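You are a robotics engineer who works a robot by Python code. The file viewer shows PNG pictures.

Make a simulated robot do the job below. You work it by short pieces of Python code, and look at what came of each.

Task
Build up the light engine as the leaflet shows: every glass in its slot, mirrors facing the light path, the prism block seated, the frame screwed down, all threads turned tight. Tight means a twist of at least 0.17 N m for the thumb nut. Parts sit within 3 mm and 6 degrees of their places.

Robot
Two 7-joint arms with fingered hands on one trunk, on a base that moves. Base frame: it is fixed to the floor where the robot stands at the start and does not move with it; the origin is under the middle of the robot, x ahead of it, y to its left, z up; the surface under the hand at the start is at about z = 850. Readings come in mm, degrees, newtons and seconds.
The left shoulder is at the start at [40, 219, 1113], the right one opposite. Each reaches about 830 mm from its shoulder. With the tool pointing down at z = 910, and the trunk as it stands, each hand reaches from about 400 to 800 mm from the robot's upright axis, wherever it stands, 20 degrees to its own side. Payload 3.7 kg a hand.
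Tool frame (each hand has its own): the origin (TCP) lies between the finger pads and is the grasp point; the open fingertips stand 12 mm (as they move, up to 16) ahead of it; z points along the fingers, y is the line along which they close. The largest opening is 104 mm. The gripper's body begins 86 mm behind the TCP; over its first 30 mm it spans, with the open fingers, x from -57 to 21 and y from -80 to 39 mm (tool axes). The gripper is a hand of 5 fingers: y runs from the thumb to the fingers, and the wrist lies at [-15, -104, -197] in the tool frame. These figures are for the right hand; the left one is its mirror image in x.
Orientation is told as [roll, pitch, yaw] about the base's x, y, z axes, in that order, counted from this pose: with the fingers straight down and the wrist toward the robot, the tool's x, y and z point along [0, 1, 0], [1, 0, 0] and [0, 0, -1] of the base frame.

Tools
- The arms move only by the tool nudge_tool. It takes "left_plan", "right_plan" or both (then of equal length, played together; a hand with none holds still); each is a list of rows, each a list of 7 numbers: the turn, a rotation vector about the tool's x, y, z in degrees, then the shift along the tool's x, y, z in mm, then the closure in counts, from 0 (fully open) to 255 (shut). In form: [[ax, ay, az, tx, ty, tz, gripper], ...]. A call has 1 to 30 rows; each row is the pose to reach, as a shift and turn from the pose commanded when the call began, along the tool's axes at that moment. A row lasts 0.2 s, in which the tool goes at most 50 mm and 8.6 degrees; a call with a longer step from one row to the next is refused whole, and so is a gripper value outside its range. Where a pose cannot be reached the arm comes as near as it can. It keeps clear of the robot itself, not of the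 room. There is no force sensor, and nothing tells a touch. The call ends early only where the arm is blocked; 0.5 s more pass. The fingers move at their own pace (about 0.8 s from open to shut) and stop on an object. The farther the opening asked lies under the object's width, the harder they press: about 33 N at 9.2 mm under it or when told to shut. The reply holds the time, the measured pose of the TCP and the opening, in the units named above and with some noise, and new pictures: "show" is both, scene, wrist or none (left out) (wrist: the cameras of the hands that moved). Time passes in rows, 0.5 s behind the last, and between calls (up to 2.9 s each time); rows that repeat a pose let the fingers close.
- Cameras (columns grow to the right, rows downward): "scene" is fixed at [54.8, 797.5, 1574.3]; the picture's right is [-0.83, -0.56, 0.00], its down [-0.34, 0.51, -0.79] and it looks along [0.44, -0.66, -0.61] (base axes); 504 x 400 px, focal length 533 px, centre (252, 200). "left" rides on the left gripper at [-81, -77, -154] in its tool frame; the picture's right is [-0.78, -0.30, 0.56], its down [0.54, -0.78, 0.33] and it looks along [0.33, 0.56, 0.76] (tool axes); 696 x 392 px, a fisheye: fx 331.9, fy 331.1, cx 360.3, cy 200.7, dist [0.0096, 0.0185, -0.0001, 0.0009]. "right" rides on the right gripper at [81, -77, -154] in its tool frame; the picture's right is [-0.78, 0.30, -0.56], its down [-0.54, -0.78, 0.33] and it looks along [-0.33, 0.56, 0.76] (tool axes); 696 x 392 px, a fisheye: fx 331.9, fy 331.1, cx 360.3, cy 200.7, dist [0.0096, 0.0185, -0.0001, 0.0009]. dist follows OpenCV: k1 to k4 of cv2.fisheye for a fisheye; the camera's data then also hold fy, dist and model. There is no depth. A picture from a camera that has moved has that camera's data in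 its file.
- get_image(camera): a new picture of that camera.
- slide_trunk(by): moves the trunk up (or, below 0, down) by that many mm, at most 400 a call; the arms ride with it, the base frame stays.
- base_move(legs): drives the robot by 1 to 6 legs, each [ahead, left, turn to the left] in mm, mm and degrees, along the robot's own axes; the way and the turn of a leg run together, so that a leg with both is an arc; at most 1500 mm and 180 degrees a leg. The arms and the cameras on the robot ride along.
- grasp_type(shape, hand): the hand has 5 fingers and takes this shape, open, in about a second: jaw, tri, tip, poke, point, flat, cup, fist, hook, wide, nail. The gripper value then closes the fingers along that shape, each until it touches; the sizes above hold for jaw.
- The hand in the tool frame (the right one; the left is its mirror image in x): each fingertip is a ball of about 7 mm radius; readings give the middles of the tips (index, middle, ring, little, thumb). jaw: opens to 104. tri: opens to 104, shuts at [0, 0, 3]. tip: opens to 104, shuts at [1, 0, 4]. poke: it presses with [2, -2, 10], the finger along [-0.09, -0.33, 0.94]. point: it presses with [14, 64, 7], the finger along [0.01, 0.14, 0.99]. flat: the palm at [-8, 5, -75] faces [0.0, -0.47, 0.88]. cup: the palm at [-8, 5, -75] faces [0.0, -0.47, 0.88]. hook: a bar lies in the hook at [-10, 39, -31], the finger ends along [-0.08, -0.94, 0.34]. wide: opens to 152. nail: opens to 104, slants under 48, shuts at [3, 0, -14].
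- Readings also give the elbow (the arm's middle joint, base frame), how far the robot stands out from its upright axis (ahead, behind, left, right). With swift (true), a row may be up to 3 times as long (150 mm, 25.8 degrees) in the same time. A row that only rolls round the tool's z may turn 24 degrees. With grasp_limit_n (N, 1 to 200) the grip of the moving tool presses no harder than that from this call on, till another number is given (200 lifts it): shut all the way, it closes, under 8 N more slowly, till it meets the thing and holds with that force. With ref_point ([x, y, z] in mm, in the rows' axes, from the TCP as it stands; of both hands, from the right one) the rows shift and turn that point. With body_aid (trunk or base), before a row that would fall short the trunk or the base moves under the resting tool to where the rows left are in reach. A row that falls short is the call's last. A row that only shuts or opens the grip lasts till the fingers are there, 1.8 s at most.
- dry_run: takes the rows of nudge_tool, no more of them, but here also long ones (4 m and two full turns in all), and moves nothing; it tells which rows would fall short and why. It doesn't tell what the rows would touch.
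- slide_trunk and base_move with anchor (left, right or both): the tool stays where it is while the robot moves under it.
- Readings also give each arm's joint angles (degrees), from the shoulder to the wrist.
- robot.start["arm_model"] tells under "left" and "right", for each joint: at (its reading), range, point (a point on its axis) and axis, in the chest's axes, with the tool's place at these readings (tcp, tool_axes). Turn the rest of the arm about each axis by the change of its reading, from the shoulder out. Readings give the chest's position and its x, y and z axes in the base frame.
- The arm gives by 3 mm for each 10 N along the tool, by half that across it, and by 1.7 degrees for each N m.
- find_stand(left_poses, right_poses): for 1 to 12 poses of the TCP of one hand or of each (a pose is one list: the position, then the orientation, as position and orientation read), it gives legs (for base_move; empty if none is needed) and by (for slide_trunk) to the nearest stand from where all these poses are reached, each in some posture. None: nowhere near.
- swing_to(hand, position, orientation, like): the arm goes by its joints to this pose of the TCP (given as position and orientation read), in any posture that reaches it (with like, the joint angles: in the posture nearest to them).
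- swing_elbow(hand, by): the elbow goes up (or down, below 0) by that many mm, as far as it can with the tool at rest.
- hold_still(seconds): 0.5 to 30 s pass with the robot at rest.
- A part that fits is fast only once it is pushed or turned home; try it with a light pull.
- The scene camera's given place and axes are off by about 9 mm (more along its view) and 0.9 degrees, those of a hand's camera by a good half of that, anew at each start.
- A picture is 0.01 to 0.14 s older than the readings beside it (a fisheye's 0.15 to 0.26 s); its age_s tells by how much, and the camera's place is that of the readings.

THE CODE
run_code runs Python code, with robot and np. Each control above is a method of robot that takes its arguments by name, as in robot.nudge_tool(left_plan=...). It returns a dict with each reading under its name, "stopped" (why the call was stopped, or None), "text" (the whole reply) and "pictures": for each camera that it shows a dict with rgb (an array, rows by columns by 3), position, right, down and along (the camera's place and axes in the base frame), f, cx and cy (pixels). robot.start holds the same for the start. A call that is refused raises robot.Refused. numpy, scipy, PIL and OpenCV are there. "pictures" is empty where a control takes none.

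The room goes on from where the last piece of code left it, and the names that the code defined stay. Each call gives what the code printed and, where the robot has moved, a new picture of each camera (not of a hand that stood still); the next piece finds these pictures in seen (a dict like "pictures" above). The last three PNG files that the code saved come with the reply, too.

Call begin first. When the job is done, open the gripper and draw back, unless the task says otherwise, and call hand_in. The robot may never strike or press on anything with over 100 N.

Request:
begin()

```text
The code runs in /workdir/runs/start0.
time: 0.0
left_position: [415.8, 355.0, 1168.0]
left_orientation: [-0.1, -0.1, 0.2]
left_opening: 103.6
left_shape: jaw
left_fingertips: [[-6.0, 58.4, 3.1], [11.1, 58.9, 3.3], [28.4, 59.3, -0.1], [42.1, 57.2, -18.8], [0.4, -59.3, 2.0]]
left_joint angles: [-2.2, 117.7, 32.2, 106.2, 107.9, -74.7, 30.3]
left_elbow: [63.5, 495.7, 1269.6]
right_position: [424.1, -27.3, 1201.2]
right_orientation: [0.0, 0.1, 0.0]
right_opening: 103.6
right_shape: jaw
right_fingertips: [[6.0, 58.5, 3.2], [-11.5, 58.9, 3.6], [-28.3, 59.6, -0.2], [-42.8, 56.0, -18.6], [0.2, -58.9, 1.9]]
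right_joint angles: [121.2, 20.0, -71.4, 96.5, -93.7, 107.0, -105.0]
right_elbow: [298.1, -310.2, 1274.5]
trunk travel left (down, up): [-350.0, 121.0]
robot x, y, heading: [0.0, 0.3, -0.3]
stands out: [501.0, 374.0, 574.0, 376.0]
chest position: [1.2, 1.3, 1112.1]
chest axes: [[1.0, 0.0, -0.0011], [0.0, 1.0, -0.0014], [0.0011, 0.0014, 1.0]]
at 0 s; pictures: scene, right, left
```

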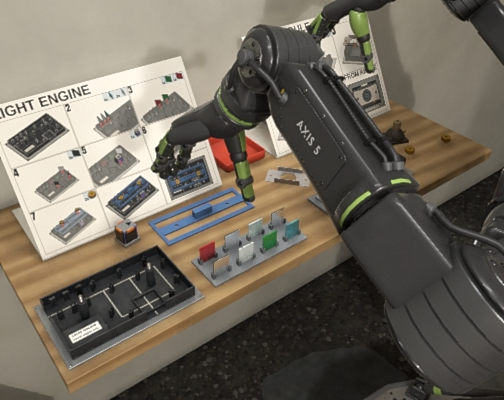

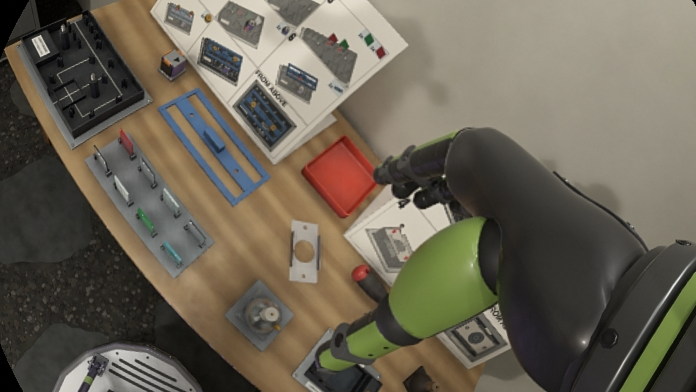

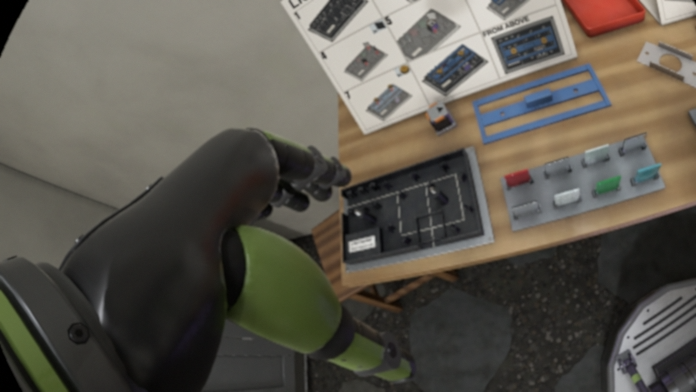

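```python
import numpy as np, cv2, json
from PIL import Image
s=robot.start
print(s.keys())
for k,v in s['pictures'].items():
    print(k,{a:(b if a!='rgb' else b.shape) for a,b in v.items()})
print(s['arm_model'])
def save(name,rgb,box=None,scale=2):
    im=Image.fromarray(rgb)
    if box: im=im.crop(box)
    im=im.resize((int(im.width*scale),int(im.height*scale)),Image.LANCZOS)
    im.save(name)
save('a.png',s['pictures']['scene']['rgb'],None,3)
save('b.png',s['pictures']['right']['rgb'],None,2.5)
save('c.png',s['pictures']['left']['rgb'],None,2.5)
```

```text
dict_keys(['stopped', 'text', 'time', 'left_position', 'left_orientation', 'left_opening', 'left_shape', 'left_fingertips', 'left_joint angles', 'left_elbow', 'right_position', 'right_orientation', 'right_opening', 'right_shape', 'right_fingertips', 'right_joint angles', 'right_elbow', 'trunk travel left (down, up)', 'robot x, y, heading', 'stands out', 'chest position', 'chest axes', 'pictures', 'arm_model'])
scene {'position': array([  54.8,  797.5, 1574.3]), 'right': array([-0.829 , -0.5592,  0.    ]), 'down': array([-0.3424,  0.5076, -0.7906]), 'along': array([ 0.4421, -0.6555, -0.6123]), 'f': 532.7, 'cx': 252.0, 'cy': 200.0, 'age_s': 0.116, 'rgb': (400, 504, 3)}
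right {'position': array([ 350.8,   56. , 1355.7]), 'right': array([ 0.2987, -0.7748,  0.5571]), 'down': array([-0.7771, -0.5364, -0.3294]), 'along': array([ 0.5541, -0.3345, -0.7623]), 'f': 331.9, 'cx': 360.3, 'cy': 200.7, 'fy': 331.1, 'dist': array([ 0.0096,  0.0185, -0.0001,  0.0009]), 'model': 'fisheye', 'age_s': 0.178, 'rgb': (392, 696, 3)}
left {'position': array([ 338.8,  272.9, 1321.6]), 'right': array([-0.2937, -0.7773, -0.5563]), 'down': array([-0.7789,  0.5319, -0.3321]), 'along': array([ 0.5541,  0.3358, -0.7616]), 'f': 331.9, 'cx': 360.3, 'cy': 200.7, 'fy': 331.1, 'dist': array([ 0.0096,  0.0185, -0.0001,  0.0009]), 'model': 'fisheye', 'age_s': 0.184, 'rgb': (392, 696, 3)}
{'left': {'at': [-2.21, 117.74, 32.18, 106.24, 107.95, -74.67, 30.3], 'range': [[-66.0, 170.0], [-23.0, 147.0], [-147.0, 147.0], [2.0, 144.0], [-164.0, 164.0], [-115.0, 115.0], [-172.0, 172.0]], 'point': [[38.8, 149.0, 0.8], [38.8, 217.5, 0.9], [40.4, 301.7, 45.3], [61.6, 493.1, 157.7], [144.0, 463.1, 196.4], [308.0, 366.4, 254.3], [341.2, 366.5, 210.5]], 'axis': [[0.0, -1.0, -0.0014], [0.9993, 0.0001, -0.0375], [-0.0174, -0.8844, -0.4665], [0.5042, 0.3951, -0.7679], [-0.8241, 0.486, -0.291], [-0.401, -0.8633, -0.3063], [-0.6037, -0.0024, 0.7972]], 'slides': [False, False, False, False, False, False, False], 'tcp': [413.0, 351.9, 57.3], 'tool_axes': [[-0.0014, 1.0, 0.002], [1.0, 0.0014, 0.0024], [0.0023, 0.002, -1.0]]}, 'right': {'at': [121.19, 20.03, -71.4, 96.5, -93.71, 107.0, -104.98], 'range': [[-66.0, 170.0], [-23.0, 147.0], [-147.0, 147.0], [2.0, 144.0], [-164.0, 164.0], [-115.0, 115.0], [-172.0, 172.0]], 'point': [[38.8, -152.2, 0.4], [38.8, -220.8, 0.3], [115.2, -253.4, 46.6], [295.8, -311.8, 163.6], [313.9, -230.2, 210.3], [318.0, -46.4, 286.8], [351.1, -46.3, 243.0]], 'axis': [[0.0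, -1.0, -0.0014], [0.5188, 0.0012, -0.8549], [0.8032, -0.3433, 0.4869], [-0.5851, -0.3007, 0.7531], [0.0205, 0.9229, 0.3844], [-0.7712, 0.2593, -0.5814], [0.6025, 0.0022, -0.7981]], 'slides': [False, False, False, False, False, False, False], 'tcp': [422.6, -30.9, 89.7], 'tool_axes': [[-0.0006, 1.0, 0.0023], [1.0, 0.0006, 0.0009], [0.0009, 0.0023, -1.0]]}}
at 0 s; pictures: a.png, b.png, c.png
```

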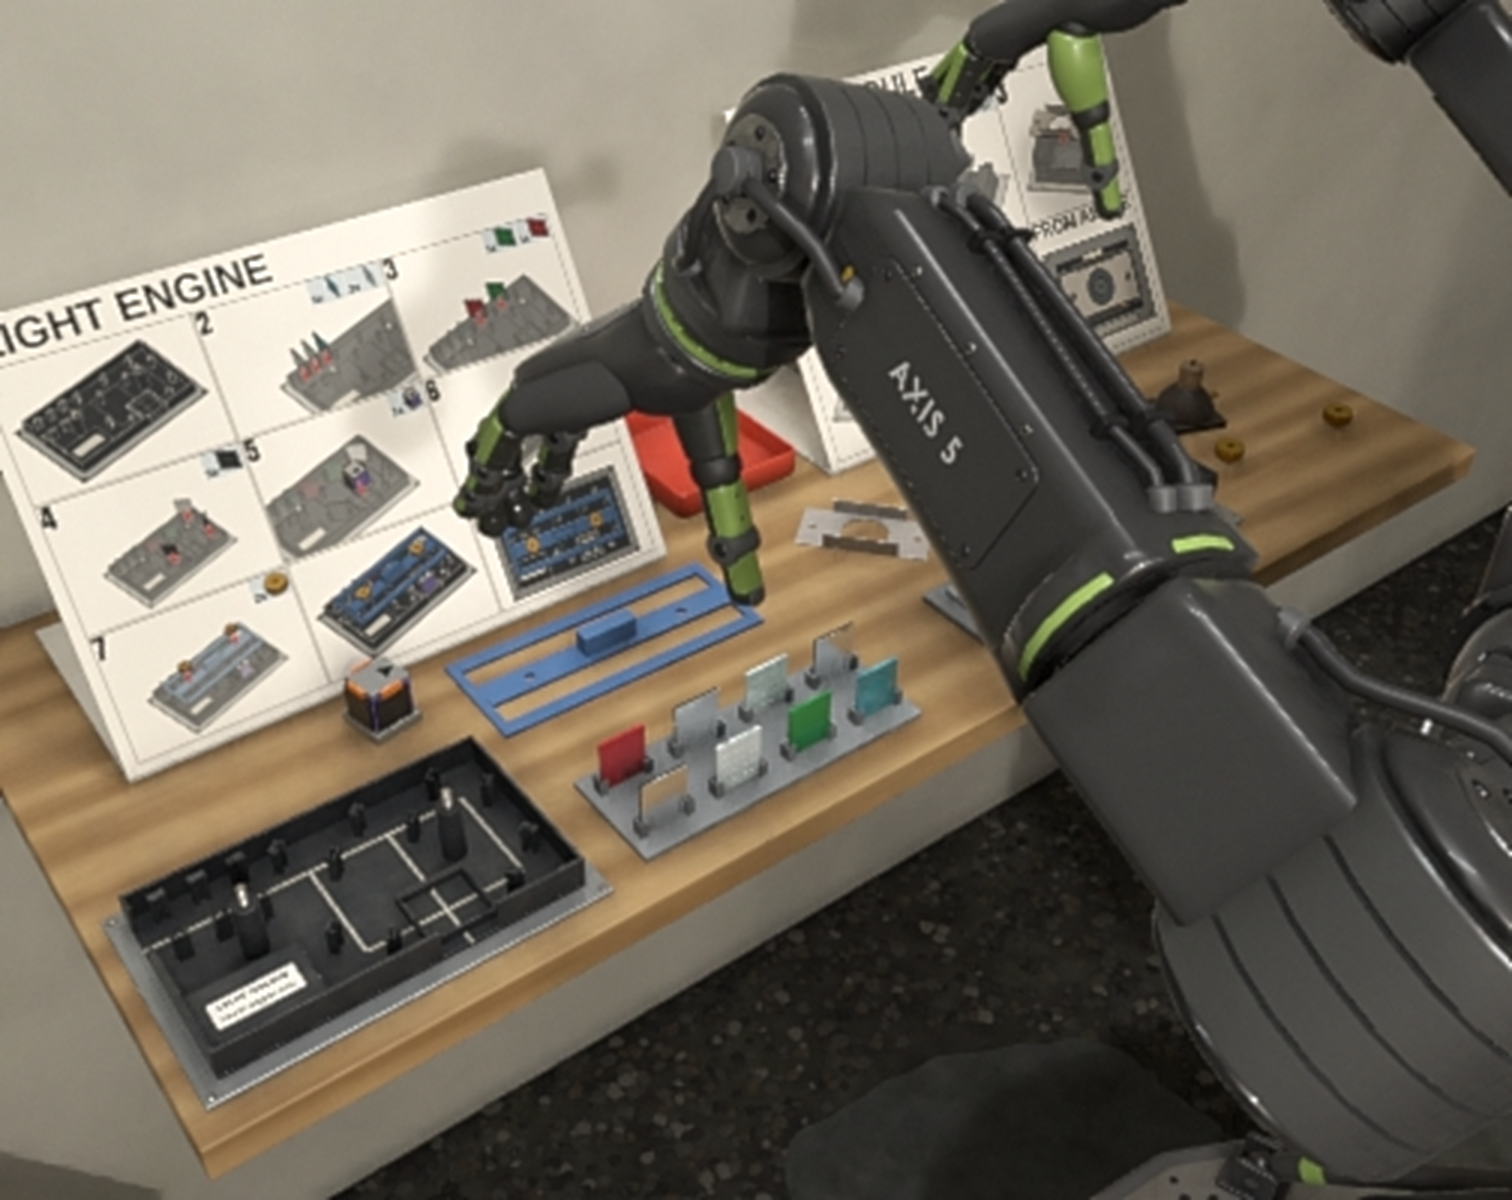

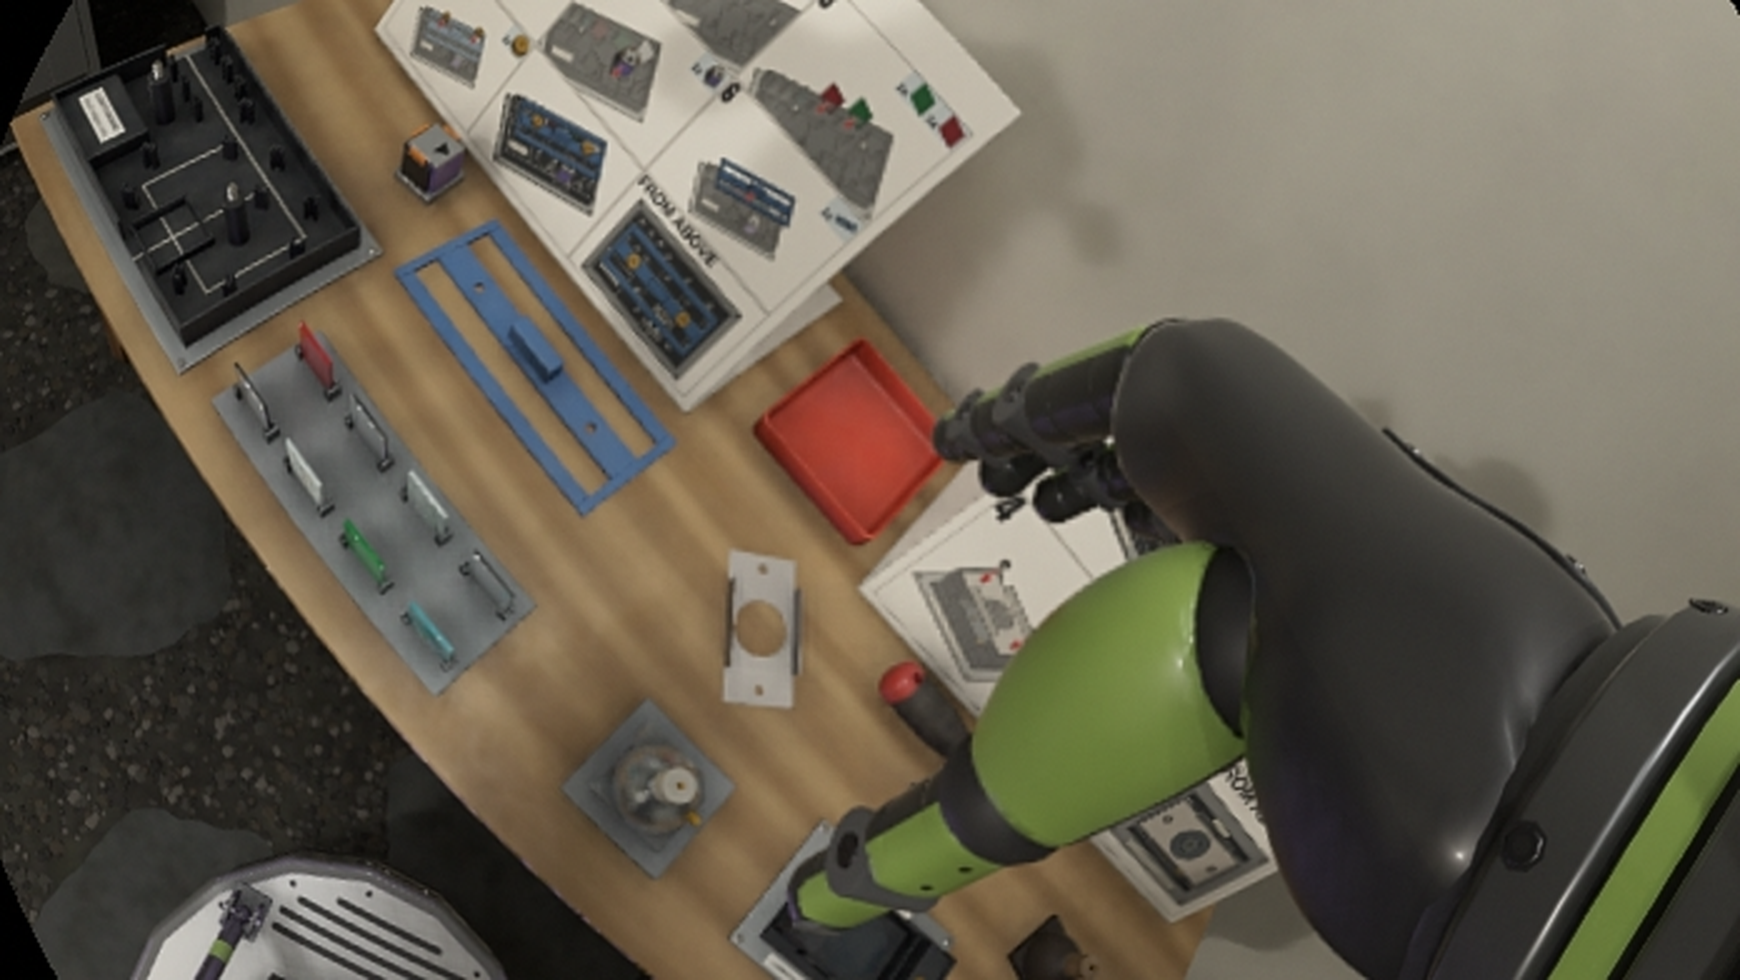

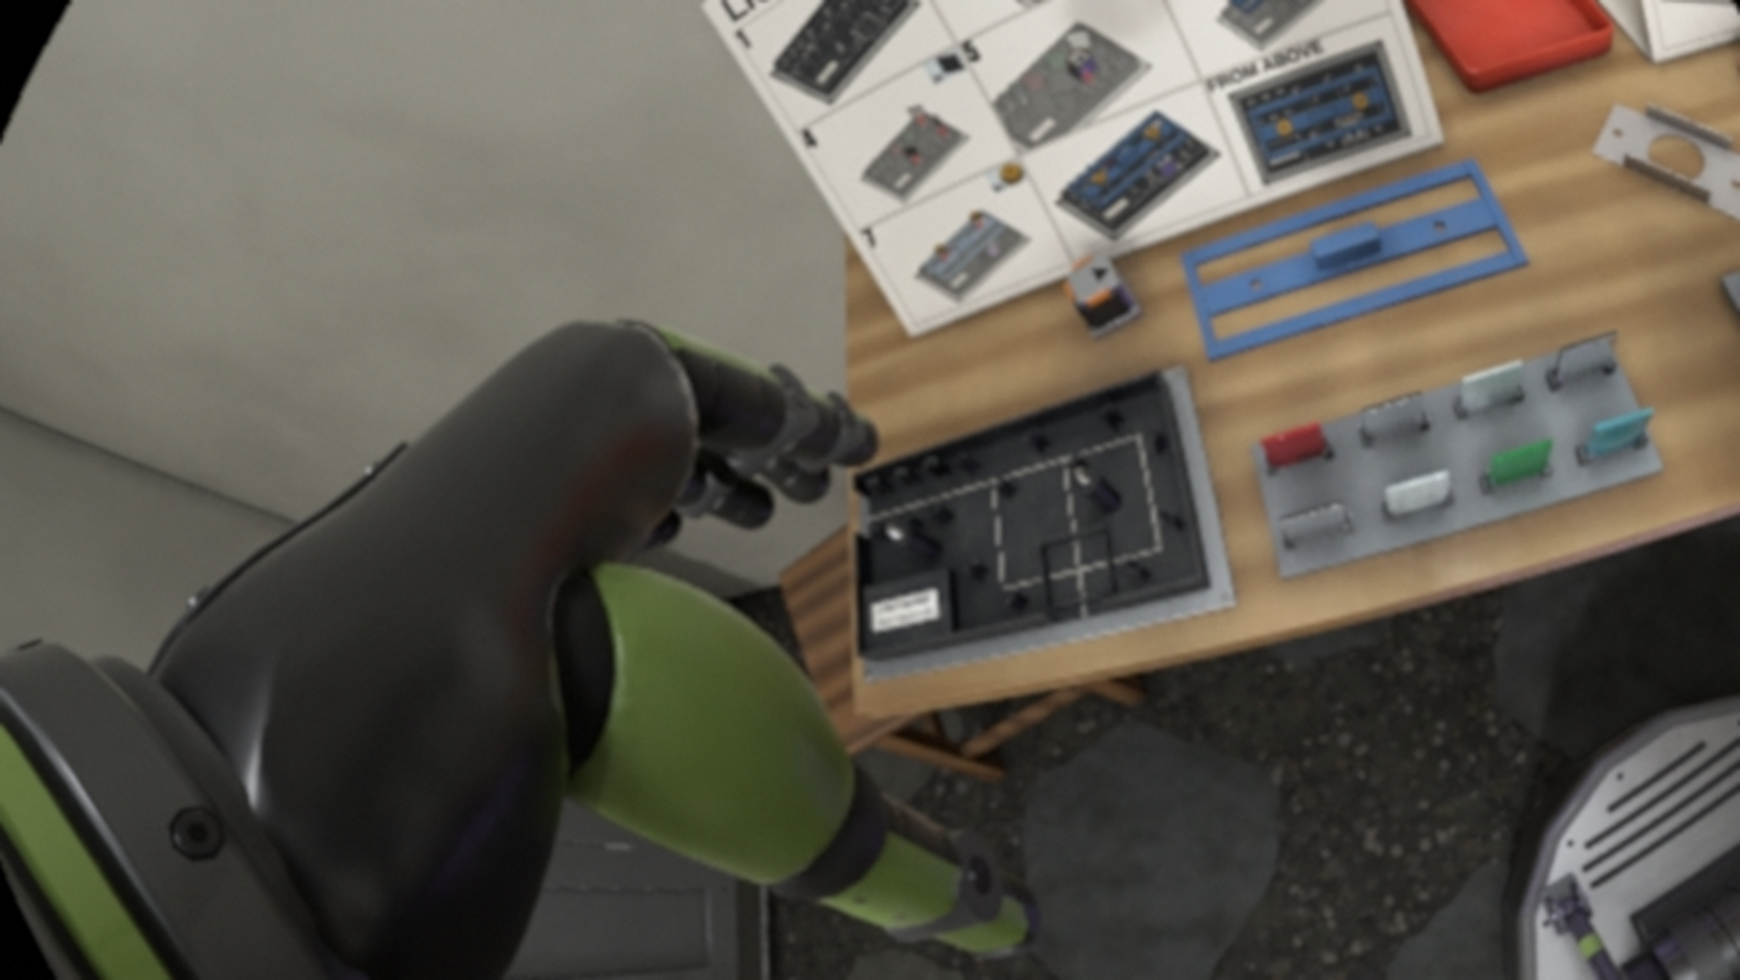

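```python
from scipy.spatial.transform import Rotation as Rot
import pickle, time
R0=np.array([[0,1,0],[1,0,0],[0,0,-1.]]).T
def o2R(o): return Rot.from_euler('xyz',o,degrees=True).as_matrix()@R0
def R2o(R): return Rot.from_matrix(R@R0.T).as_euler('xyz',degrees=True)
def camR(p): return np.array([p['right'],p['down'],p['along']]).T
def proj(p,X):
    X=np.asarray(X,float); c=(X-p['position'])@camR(p)
    if p.get('model')=='fisheye':
        r=np.hypot(c[...,0],c[...,1]); th=np.arctan2(r,c[...,2]); k=p['dist']
        td=th*(1+k[0]*th**2+k[1]*th**4+k[2]*th**6+k[3]*th**8)
        sc=td/np.maximum(r,1e-9)
        return np.stack([p['f']*c[...,0]*sc+p['cx'],p['fy']*c[...,1]*sc+p['cy']],-1)
    return np.stack([p['f']*c[...,0]/c[...,2]+p['cx'],p['f']*c[...,1]/c[...,2]+p['cy']],-1)
def ray(p,uv):
    uv=np.asarray(uv,float)
    if p.get('model')=='fisheye':
        x=(uv[...,0]-p['cx'])/p['f']; y=(uv[...,1]-p['cy'])/p['fy']; td=np.hypot(x,y); th=td.copy(); k=p['dist']
        for _ in range(20):
            f=th*(1+k[0]*th**2+k[1]*th**4+k[2]*th**6+k[3]*th**8)-td
            th=th-f/(1+3*k[0]*th**2+5*k[1]*th**4+7*k[2]*th**6+9*k[3]*th**8)
        s_=np.sin(th)/np.maximum(td,1e-9)
        c=np.stack([x*s_,y*s_,np.cos(th)],-1)
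    else:
        c=np.stack([(uv[...,0]-p['cx'])/p['f'],(uv[...,1]-p['cy'])/p['f'],np.ones(uv.shape[:-1])],-1)
        c=c/np.linalg.norm(c,axis=-1,keepdims=True)
    return c@camR(p).T
def onz(p,uv,z):
    d=ray(p,uv); t=(z-p['position'][2])/d[...,2]
    return p['position']+d*t[...,None]
def tri(obs):
    A=np.zeros((3,3));b=np.zeros(3)
    for p,uv in obs:
        d=ray(p,uv);M=np.eye(3)-np.outer(d,d);A+=M;b+=M@p['position']
    X=np.linalg.solve(A,b)
    return X,[np.round(proj(p,X)-uv,1).tolist() for p,uv in obs]
def planeview(p,O,U,V,w,h,res):
    # O top-left corner, U right, V down, w,h mm, res px per mm
    a,b=np.meshgrid(np.arange(int(w*res))/res,np.arange(int(h*res))/res)
    X=np.asarray(O,float)+a[...,None]*np.asarray(U,float)+b[...,None]*np.asarray(V,float)
    uv=proj(p,X).astype(np.float32)
    return cv2.remap(p['rgb'],uv[...,0],uv[...,1],cv2.INTER_CUBIC)
def topview(p,x0,x1,y0,y1,z,res=2,grid=50,gain=1.0):
    im=planeview(p,[x1,y1,z],[0,-1,0],[-1,0,0],y1-y0,x1-x0,res)
    if gain!=1: im=(255*(im/255.)**(1/gain)).astype(np.uint8)
    im=np.ascontiguousarray(im)
    if grid:
        for x in np.arange(np.ceil(x0/grid)*grid,x1,grid):
            r=int((x1-x)*res); cv2.line(im,(0,r),(12,r),(255,255,0),1); cv2.putText(im,str(int(x)),(14,r+4),0,0.45,(255,255,0),1)
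            for y in np.arange(np.ceil(y0/grid)*grid,y1,grid):
                cv2.drawMarker(im,(int((y1-y)*res),r),(0,255,255),0,5,1)
        for y in np.arange(np.ceil(y0/grid)*grid,y1,grid):
            c=int((y1-y)*res); cv2.line(im,(c,0),(c,12),(255,255,0),1); cv2.putText(im,str(int(y)),(c-12,26),0,0.45,(255,255,0),1)
    return im
P0=robot.start['pictures']
Image.fromarray(topview(P0['right'],300,900,-600,600,850,1.4)).save('a.png')
Image.fromarray(topview(P0['scene'],300,900,-600,600,850,1.4)).save('b.png')
Image.fromarray(topview(P0['left'],300,900,-600,600,850,1.4)).save('c.png')
```

```text
at 0 s; pictures: a.png, b.png, c.png
```

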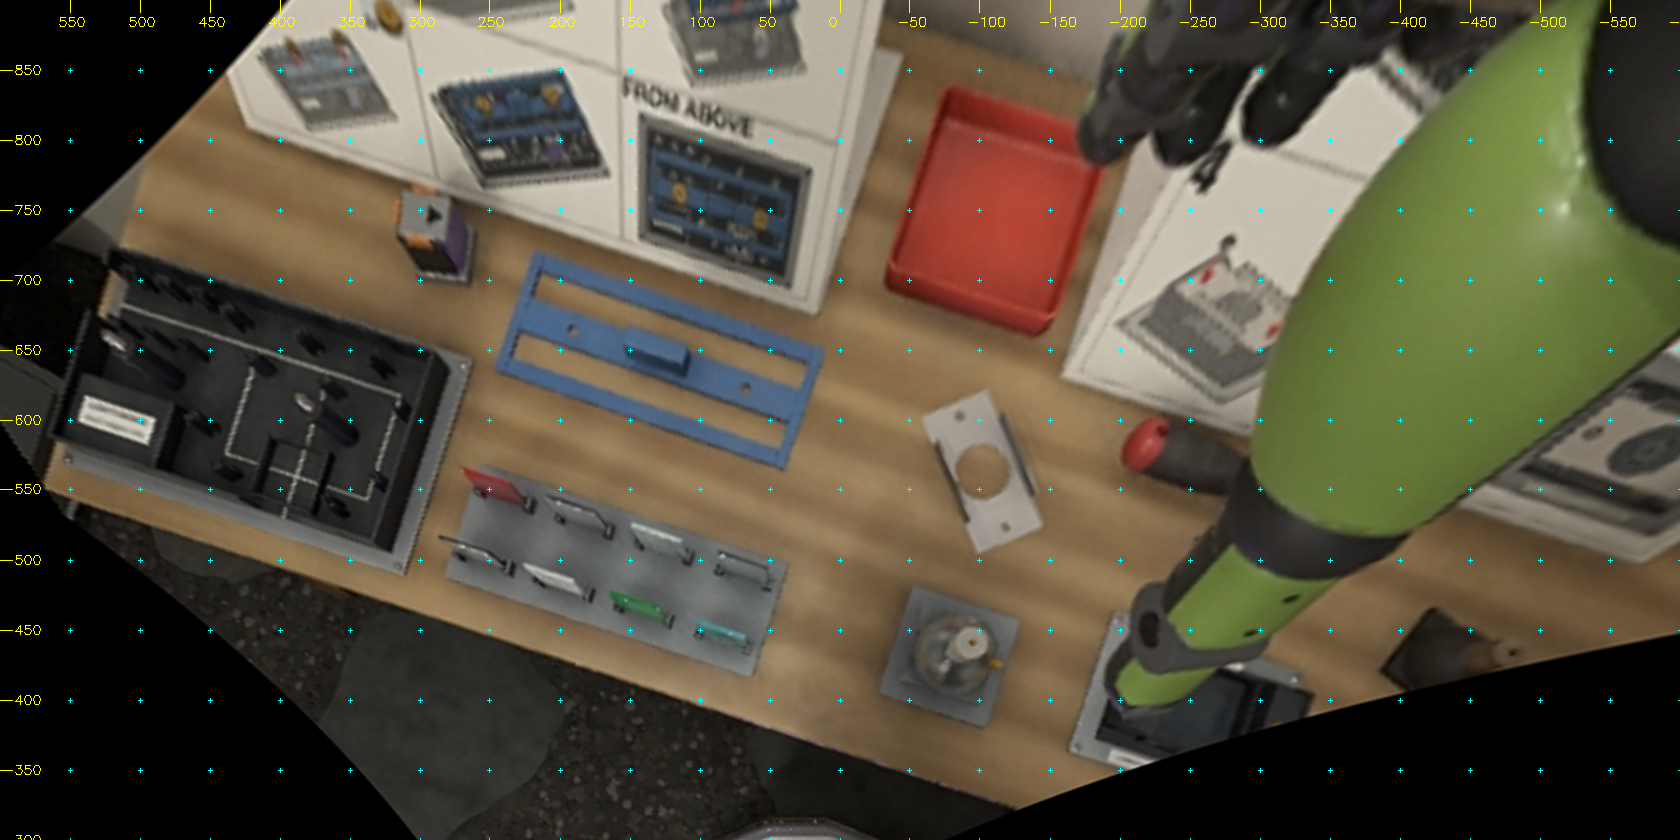

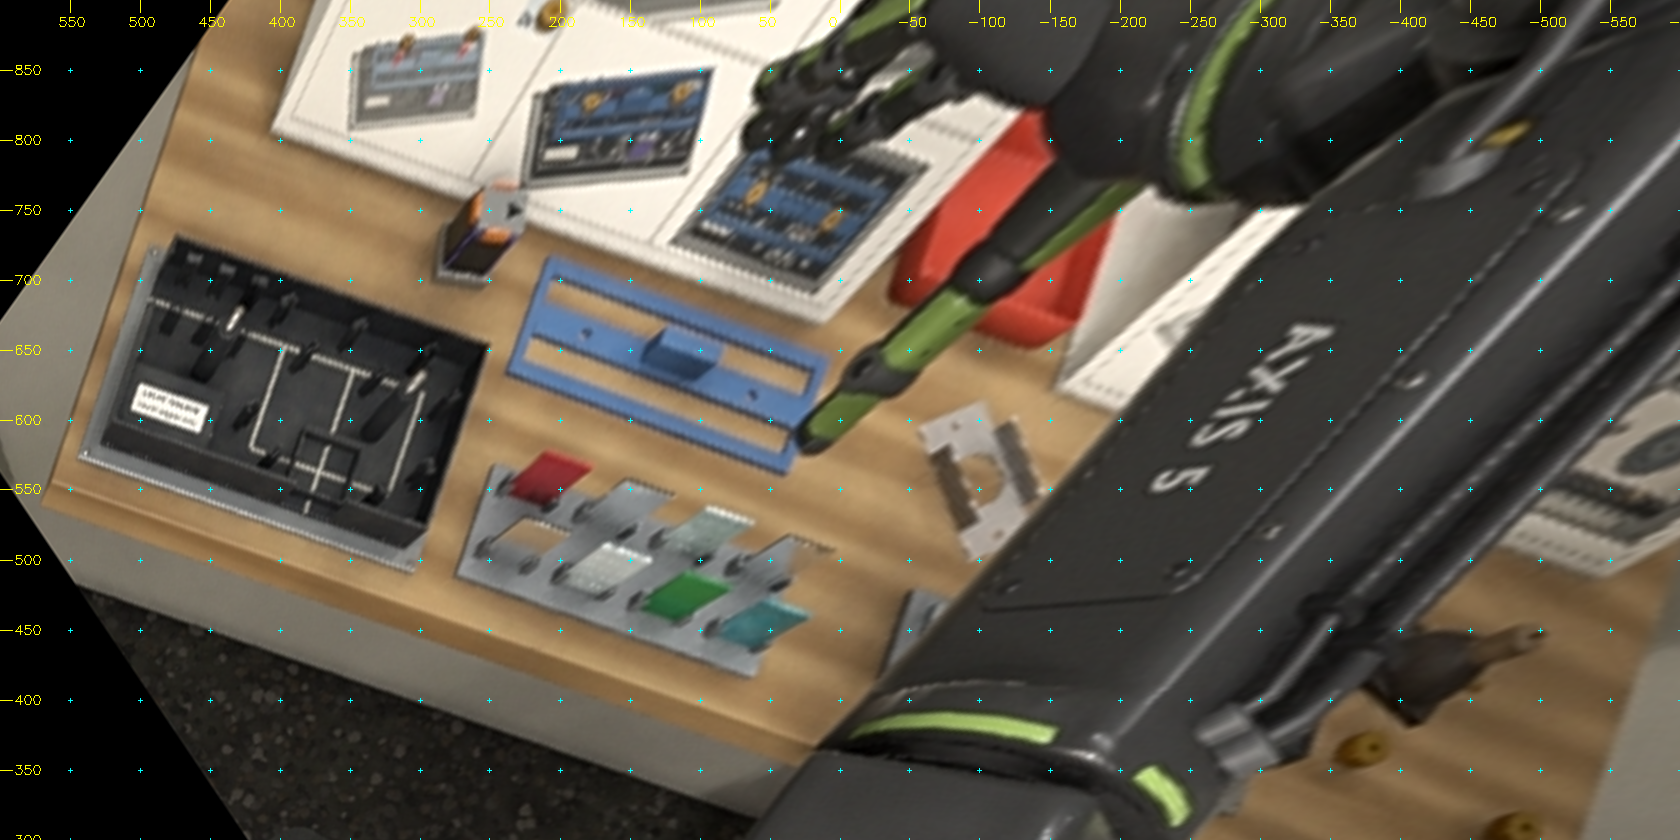

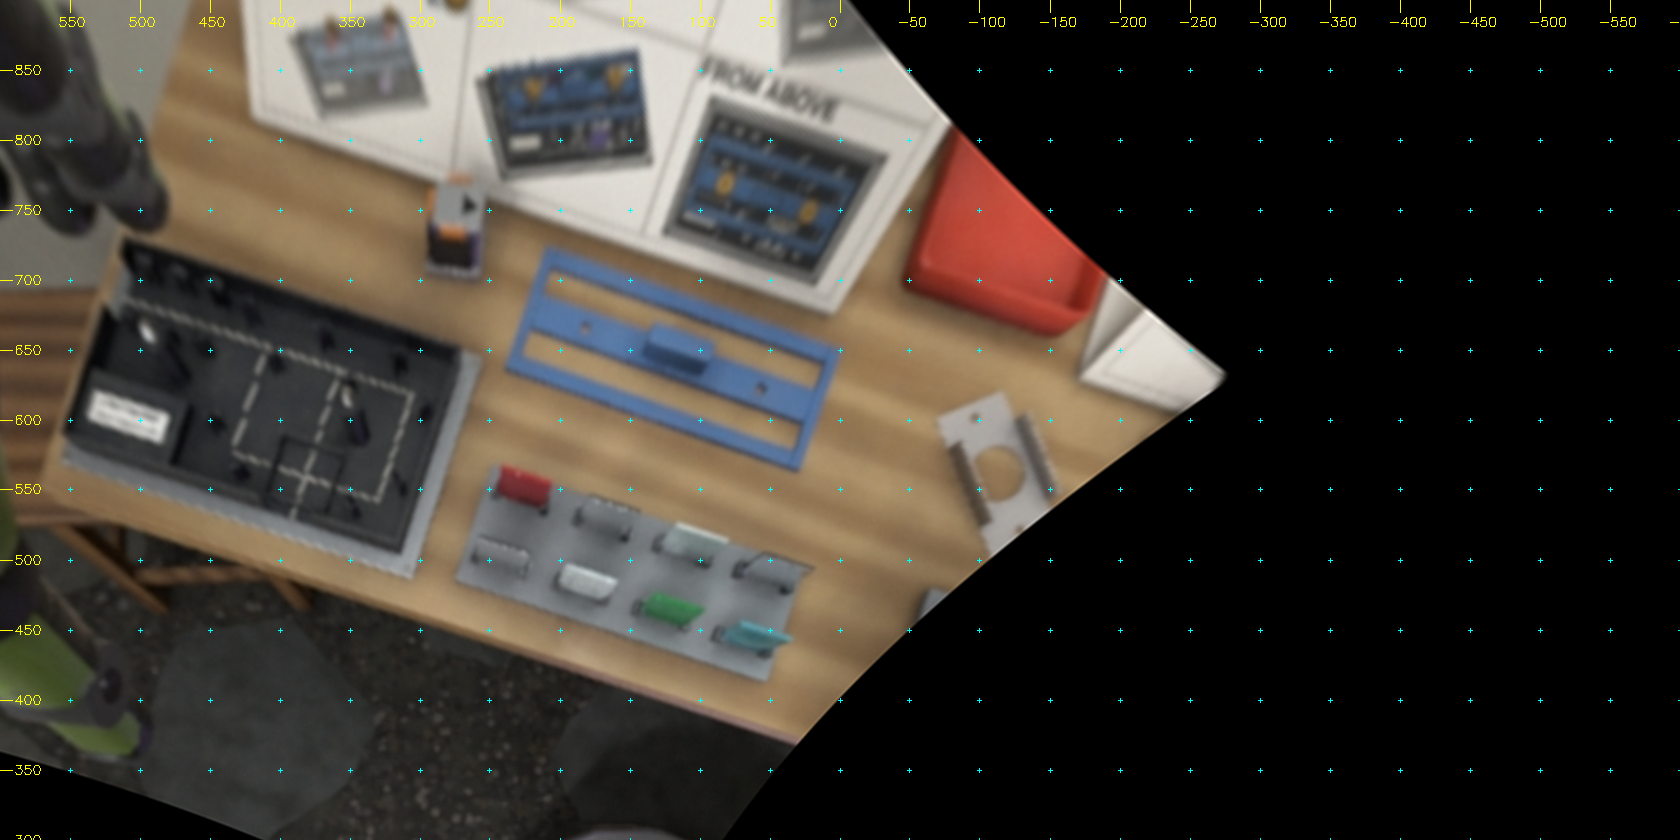

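```python
sc,rc,lc=P0['scene'],P0['right'],P0['left']
print('TR',tri([(sc,np.array([542,170])/3),(rc,np.array([1020,113])/2.5)]))
print('BR',tri([(sc,np.array([665,555])/3),(rc,np.array([686,410])/2.5),(lc,np.array([1443,143])/2.5)]))
print('BL',tri([(sc,np.array([130,780])/3),(rc,np.array([376,33])/2.5),(lc,np.array([915,335])/2.5)]))
r=robot.get_image(camera='right'); print(r.keys()); print(r['text'])
for i in range(4):
    r=robot.hold_still(seconds=0.5); print(r['time'],r['right_position'],r['right_orientation'],r['left_position'],r['left_orientation'],r['robot x, y, heading'])
```

```text
TR (array([ 797.53864535,  -25.58456545, 1121.38537157]), [[-1.0, -2.7], [-2.9, 2.7]])
BR (array([668.741342  ,  14.76364296, 855.77240054]), [[-0.7, -2.2], [0.0, 2.6], [-1.8, 1.8]])
BL (array([798.07831137, 411.2337477 , 860.99409648]), [[-0.6, -0.7], [0.1, -0.7], [1.2, 0.9]])
dict_keys(['stopped', 'text', 'taken', 'pictures'])
taken
0.5 [423.7, -27.3, 1201.2] [-0.1, 0.1, 0.0] [415.3, 355.1, 1167.6] [-0.1, -0.1, 0.2] [0.0, 0.3, -0.3]
1.0 [423.7, -27.2, 1201.3] [-0.1, 0.1, 0.0] [415.3, 355.0, 1167.6] [-0.1, -0.1, 0.2] [0.0, 0.3, -0.3]
1.5 [423.7, -27.2, 1201.2] [-0.1, 0.1, 0.0] [415.3, 355.0, 1167.6] [-0.1, -0.1, 0.2] [0.0, 0.3, -0.3]
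2.0 [423.7, -27.2, 1201.2] [-0.1, 0.1, 0.0] [415.3, 355.0, 1167.6] [-0.1, -0.1, 0.2] [0.0, 0.3, -0.3]
at 2 s; pictures: scene
```

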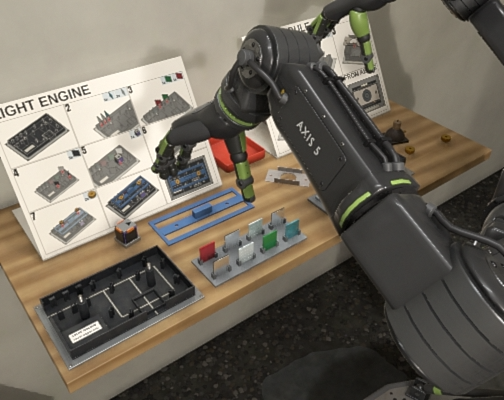

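```python
from scipy.spatial.transform import Slerp
TH=-18.0
def Rz(a): return Rot.from_euler('z',a,degrees=True).as_matrix()
def Rx(a): return Rot.from_euler('x',a,degrees=True).as_matrix()
def Ry(a): return Rot.from_euler('y',a,degrees=True).as_matrix()
last=r
cmd={h:[np.array(r[h+'_position']),o2R(r[h+'_orientation'])] for h in('left','right')}
grip={'left':0,'right':0}
def meas(h,r=None):
    r=r or last
    return np.array(r[h+'_position'],float),o2R(r[h+'_orientation'])
def resync(h):
    cmd[h]=list(meas(h))
def path_rows(h,wps,step=40,astep=7.5):
    # wps: list of (pos,R,grip[,step]); returns absolute poses
    p,R=cmd[h]; out=[]
    for w in wps:
        q,Q,g=w[0],w[1],w[2]; st=w[3] if len(w)>3 else step
        q=np.asarray(q,float); rv=Rot.from_matrix(R.T@Q).as_rotvec()
        n=max(1,int(np.ceil(np.linalg.norm(q-p)/st-1e-6)),int(np.ceil(np.degrees(np.linalg.norm(rv))/astep-1e-6)))
        for i in range(1,n+1):
            out.append((p+(q-p)*i/n,R@Rot.from_rotvec(rv*i/n).as_matrix(),g))
        p,R=q,Q
    return out
def torows(h,ab):
    p,R=cmd[h]
    return [list(map(float,np.r_[np.degrees(Rot.from_matrix(R.T@Q).as_rotvec()),R.T@(q-p)]))+[int(g)] for q,Q,g in ab]
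def run_abs(h,ab,verbose=True,**kw):
    global last
    for i in range(0,len(ab),30):
        ch=ab[i:i+30]
        r=robot.nudge_tool(**{h+'_plan':torows(h,ch)},**kw); last=r
        grip[h]=ch[-1][2]
        if r['stopped']:
            print('STOPPED',r['stopped']); print(r['text']); resync(h); return r
        cmd[h]=[ch[-1][0],ch[-1][1]]
    if verbose: rep(h)
    return r
def rep(h):
    p,R=meas(h); 
    print(h,'t',last['time'],'pos',p,'ori',last[h+'_orientation'],'open',last[h+'_opening'],'err',np.round(p-cmd[h][0],1),np.round(np.degrees(Rot.from_matrix(R@cmd[h][1].T).as_rotvec()),1))
def go(h,pos=None,R=None,g=None,step=40,astep=7.5,**kw):
    pos=cmd[h][0] if pos is None else pos; R=cmd[h][1] if R is None else R; g=grip[h] if g is None else g
    if np.ndim(R)==1: R=o2R(R)
    return run_abs(h,path_rows(h,[(pos,R,g)],step,astep),**kw)
def dry(h,wps):
    ab=[(np.asarray(w[0],float),o2R(w[1]) if np.ndim(w[1])==1 else w[1],grip[h]) for w in wps]
    r=robot.dry_run(**{h+'_plan':torows(h,ab)}); return r['text']
shots=[]
def shot(cam,tag=''):
    p=robot.get_image(camera=cam)['pictures'][cam]
    p=dict(p); p['cam']=cam; p['tag']=tag; p['t']=last['time']
    if cam!='scene': p['tcp']=meas(cam)
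    shots.append(p); p['id']=len(shots)-1
    return p
def still(s=0.5):
    global last
    last=robot.hold_still(seconds=s); return last
print(dry('left',[([330,430,1200],[0,0,70])]))
print(dry('right',[([400,-250,1200],[0,0,-50])]))
```

```text
every row is in reach
left fingertips at the last pose, as now bent (base frame): [[355.0, 482.0, 1198.0], [339.0, 488.0, 1197.0], [324.0, 495.0, 1201.0], [308.0, 497.0, 1220.0], [309.0, 374.0, 1199.0]]
every row is in reach
right fingertips at the last pose, as now bent (base frame): [[442.0, -292.0, 1197.0], [430.0, -304.0, 1196.0], [417.0, -315.0, 1200.0], [404.0, -323.0, 1219.0], [362.0, -206.0, 1198.0]]
at 2 s; pictures: scene
```

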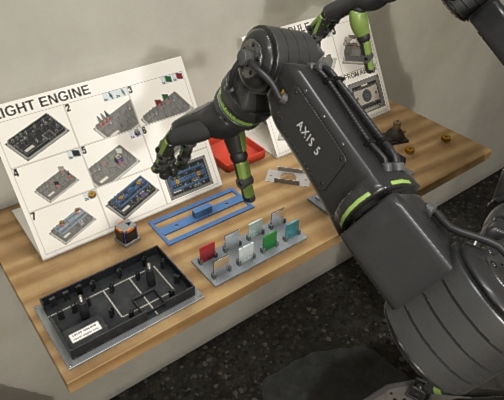

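```python
go('left',[300,450,1200],[0,0,100])
go('right',[380,-330,1170],[0,0,-50])
print(last['right_joint angles'],last['left_joint angles'])
a=shot('right','rightend'); b=shot('left','floor')
save('a.png',a['rgb'],None,2.5)
```

```text
left t 6.2 pos [ 298.9  449.2 1200.4] ori [0.0, -0.4, 99.9] open 103.6 err [-1.1 -0.8  0.4] [ 0.4  0.1 -0.1]
right t 8.5 pos [ 381.1 -331.8 1166.6] ori [0.3, 0.2, -49.8] open 103.6 err [ 1.1 -1.8 -3.4] [ 0.3 -0.1  0.2]
[149.7, 59.3, -109.5, 114.1, -88.3, 113.5, -88.3] [8.8, 139.5, 11.9, 104.3, 108.4, -110.7, 110.1]
at 8 s; pictures: scene, right, left, a.png
```

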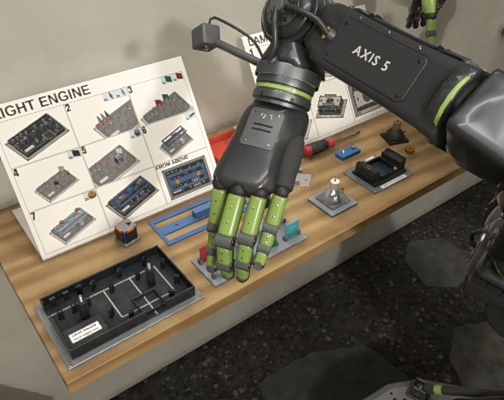

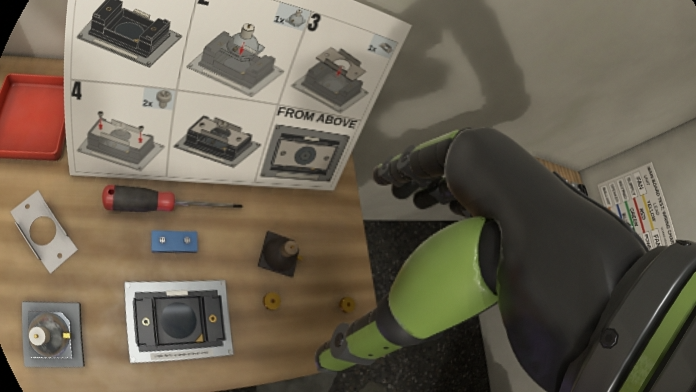

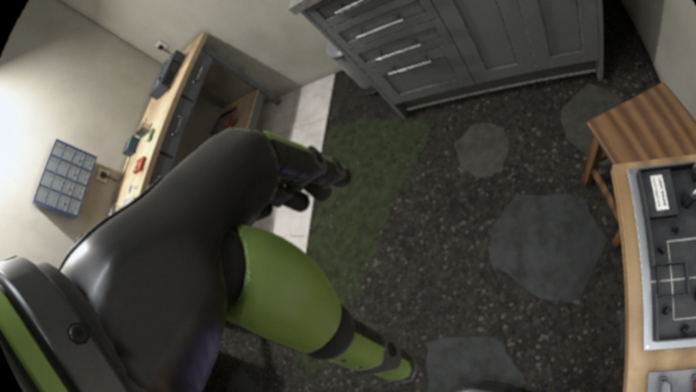

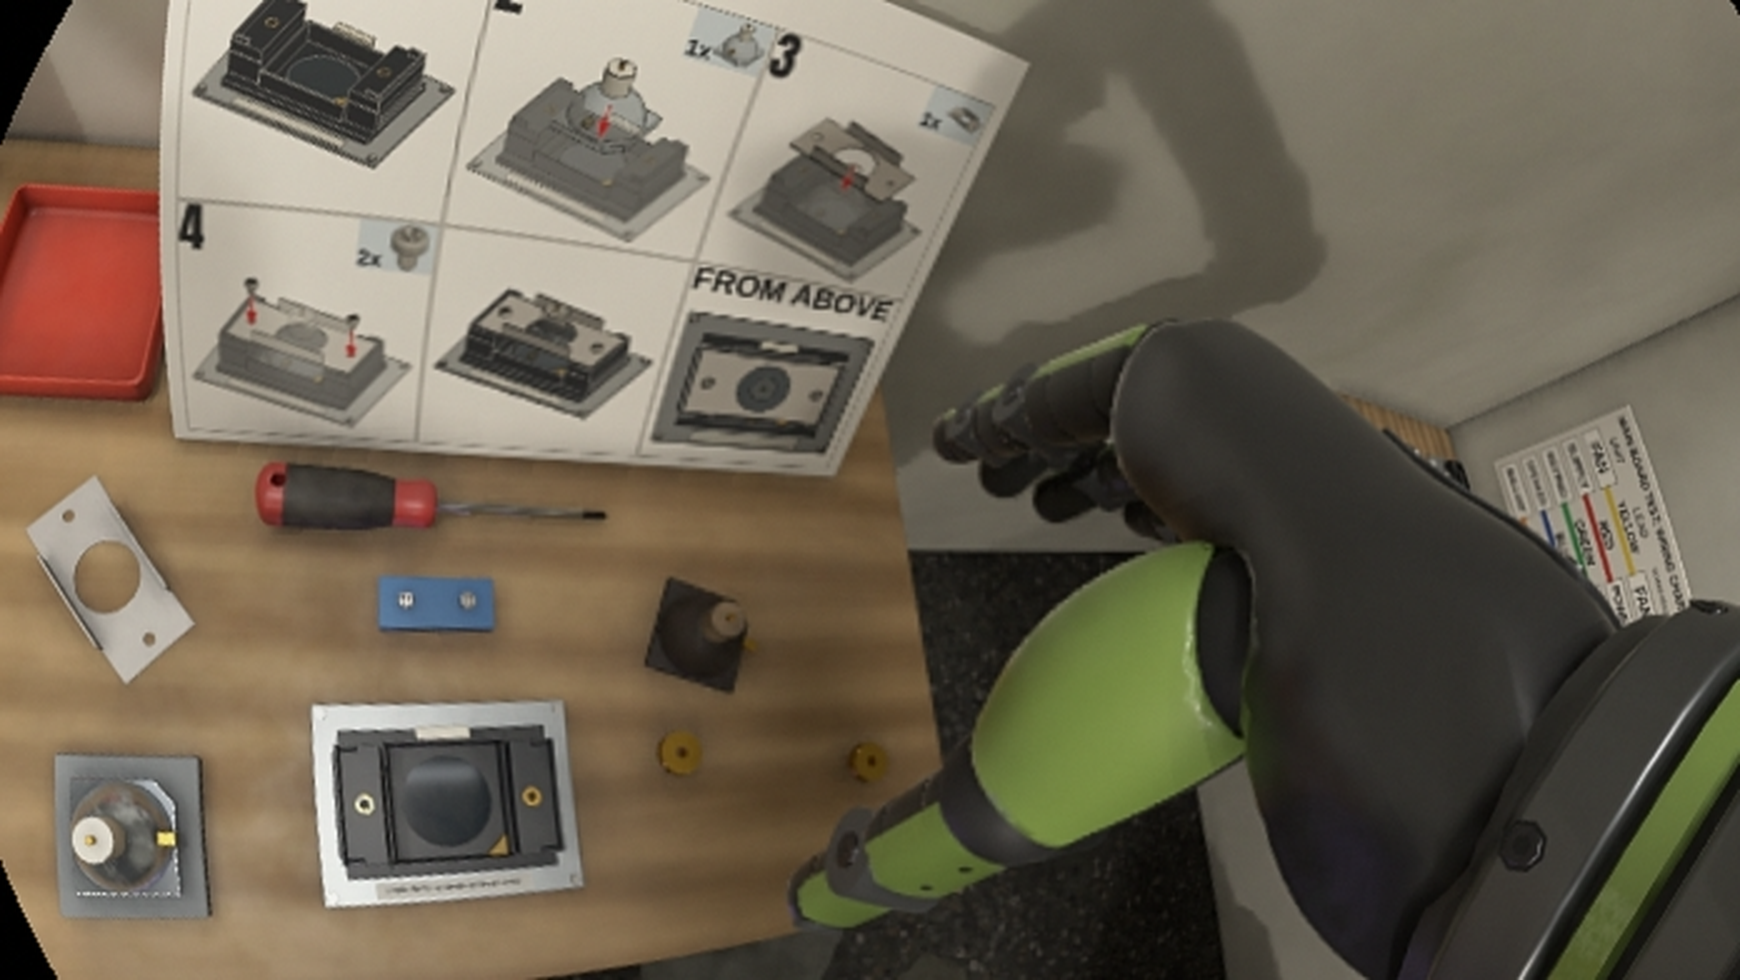

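```python
def W2T(X,th=None):
    return np.asarray(X,float)@Rz(TH if th is None else th)
def T2W(X,th=None):
    return np.asarray(X,float)@Rz(TH if th is None else th).T
for uv in[(405,115),(603,80),(583,183),(616,246),(335,75)]:
    print(uv,W2T(onz(b,np.array(uv,float),0)).round())
print('nuts',W2T(onz(a,np.array([681,752.])/2.5,860)).round(),W2T(onz(a,np.array([869,761.])/2.5,860)).round())
still(1); rep('right'); rep('left'); print(last['text'])
```

```text
(405, 115) [-492. 1576.    0.]
(603, 80) [ 573. 1535.    0.]
(583, 183) [ 369. 1037.    0.]
(616, 246) [472. 765.   0.]
(335, 75) [-1090.  2124.     0.]
nuts [ 460. -247.  860.] [ 441. -372.  860.]
right t 9.5 pos [ 381.2 -331.7 1166.5] ori [0.3, 0.2, -49.7] open 103.6 err [ 1.2 -1.7 -3.5] [ 0.3 -0.1  0.3]
left t 9.5 pos [ 299.   449.2 1200.8] ori [0.0, -0.3, 99.9] open 103.6 err [-1.  -0.8  0.8] [ 0.3  0.1 -0.1]
time: 9.5
left_position: [299.0, 449.2, 1200.8]
left_orientation: [0.0, -0.3, 99.9]
left_opening: 103.6
left_shape: jaw
left_fingertips: [[-6.0, 58.4, 3.1], [11.1, 58.9, 3.3], [28.4, 59.3, -0.1], [42.1, 57.2, -18.8], [0.4, -59.3, 2.0]]
left_joint angles: [8.8, 139.5, 11.9, 104.3, 108.4, -110.7, 110.1]
left_elbow: [22.8, 421.5, 1357.0]
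right_position: [381.2, -331.7, 1166.5]
right_orientation: [0.3, 0.2, -49.7]
right_opening: 103.6
right_shape: jaw
right_fingertips: [[6.0, 58.5, 3.2], [-11.5, 58.9, 3.6], [-28.3, 59.6, -0.2], [-42.8, 56.0, -18.6], [0.2, -58.9, 1.9]]
right_joint angles: [149.7, 59.2, -109.5, 114.1, -88.3, 113.5, -88.3]
right_elbow: [137.7, -484.3, 1265.2]
trunk travel left (down, up): [-350.0, 121.0]
robot x, y, heading: [0.0, 0.3, -0.3]
stands out: [434.0, 374.0, 523.0, 554.0]
chest position: [0.3, -0.1, 1113.4]
chest axes: [[1.0, 0.0, -0.0002], [0.0, 1.0, 0.0], [0.0002, 0.0, 1.0]]
at 9 s; pictures: scene
```

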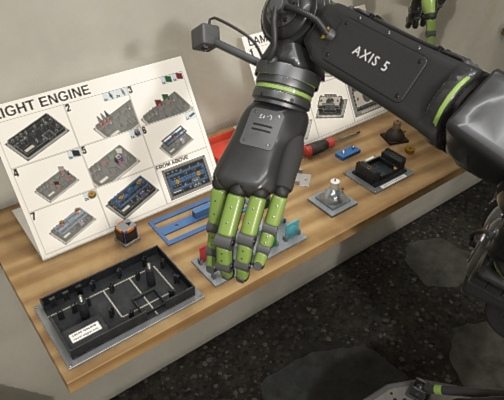

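```python
from scipy.optimize import least_squares
AM=robot.start['arm_model']
def fk(h,q,full=False):
    m=AM[h]; R=np.eye(3); t=np.zeros(3); pts=[]
    for i in range(7):
        a=np.array(m['axis'][i]); a/=np.linalg.norm(a); p=np.array(m['point'][i])
        pts.append(R@p+t)
        Ri=Rot.from_rotvec(a*np.radians(q[i]-m['at'][i])).as_matrix()
        t=t+R@(p-Ri@p); R=R@Ri
    P=R@np.array(m['tcp'])+t; Q=R@np.array(m['tool_axes']).T
    return (P,Q,pts) if full else (P,Q)
def chest(r=None):
    r=r or last
    return np.array(r['chest position']),np.array(r['chest axes']).T
c,C=chest()
for h in('left','right'):
    P,Q=fk(h,last[h+'_joint angles']); print(C@P+c,R2o(C@Q),last[h+'_position'])
def ik(h,P,Q,q0,wm=0.02):
    rg=np.array(AM[h]['range']); mid=rg.mean(1); half=(rg[:,1]-rg[:,0])/2
    def f(q):
        p,R=fk(h,q)
        return np.r_[(p-P),np.degrees(Rot.from_matrix(R@Q.T).as_rotvec())*5,wm*50*((q-mid)/half)**3]
    s=least_squares(f,np.clip(q0,rg[:,0]+1,rg[:,1]-1),bounds=(rg[:,0],rg[:,1]),max_nfev=60)
    e=np.linalg.norm(s.fun[:6]); marg=np.minimum(s.x-rg[:,0],rg[:,1]-s.x).min()
    return s.x,e,marg
rng=np.random.default_rng(0)
def ikall(h,P,Q,n=12):
    rg=np.array(AM[h]['range']); out=[]
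    for i in range(n):
        q,e,m=ik(h,P,Q,rng.uniform(rg[:,0],rg[:,1]))
        if e<1 and all(np.abs(q-o[0]).max()>15 for o in out): out.append((q,m))
    return sorted(out,key=lambda o:-o[1])
t0=time.time()
for yaw in(-90,-45,0,45,90,135):
    for P in([550,-30,-300],[520,-295,-300]):
        o=ikall('right',np.array(P,float),o2R([0,0,yaw]),8)
        print(yaw,P,[(np.round(q).astype(int).tolist(),round(m),fk('right',q,True)[2][3].round().tolist()) for q,m in o[:2]])
print(time.time()-t0)
```

```text
[ 297.32802955  446.92449991 1203.78022092] [-0.12387413 -0.33038846 99.86969984] [299.0, 449.2, 1200.8]
[ 379.29731802 -333.06226768 1168.44487531] [  0.14117039   0.25166187 -49.7141702 ] [381.2, -331.7, 1166.5]
-90 [550, -30, -300] [([86, -12, -112, 40, -99, 103, -38], 11, [343.0, -134.0, -26.0])]
-90 [520, -295, -300] [([91, 35, -111, 85, 70, -99, 142], 16, [310.0, -386.0, -2.0])]
-45 [550, -30, -300] [([92, 3, -113, 75, -115, 87, -57], 26, [357.0, -218.0, 3.0]), ([96, 1, -120, 75, 71, -82, 125], 24, [355.0, -208.0, 24.0])]
-45 [520, -295, -300] [([88, 49, -107, 103, -133, 82, -72], 31, [260.0, -449.0, -14.0]), ([76, 51, -91, 103, 42, -88, 102], 27, [249.0, -453.0, -52.0])]
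0 [550, -30, -300] [([67, 20, -78, 91, 34, -80, 70], 35, [321.0, -311.0, -115.0]), ([85, 20, -102, 91, -133, 69, -95], 31, [342.0, -310.0, -31.0])]
0 [520, -295, -300] [([61, 62, -73, 106, 47, -60, 51], 38, [187.0, -492.0, -75.0]), ([73, 63, -88, 106, 49, -55, 56], 38, [194.0, -494.0, -46.0])]
45 [550, -30, -300] [([42, 10, -33, 87, 37, -80, -8], 33, [263.0, -263.0, -221.0]), ([88, 27, -106, 87, -106, 38, -156], 16, [330.0, -347.0, -17.0])]
45 [520, -295, -300] [([52, 60, -55, 90, 86, -56, -24], 54, [183.0, -486.0, -100.0]), ([64, 62, -73, 90, -87, 49, 156], 16, [189.0, -493.0, -67.0])]
90 [550, -30, -300] [([81, 21, -95, 62, 119, -57, -60], 44, [339.0, -313.0, -46.0]), ([82, 20, -96, 62, -61, 56, 120], 43, [340.0, -313.0, -45.0])]
90 [520, -295, -300] [([75, 50, -84, 65, -59, 74, 96], 41, [250.0, -452.0, -55.0]), ([96, -6, 123, 64, 91, 94, 34], 17, [355.0, -203.0, 21.0])]
135 [550, -30, -300] []
135 [520, -295, -300] [([83, 31, -101, 37, -53, 101, 50], 14, [319.0, -367.0, -37.0]), ([78, 31, -86, 37, 114, -104, -128], 11, [315.0, -368.0, -55.0])]
19.033660411834717
at 9 s; pictures: none, as the robot has not moved
```

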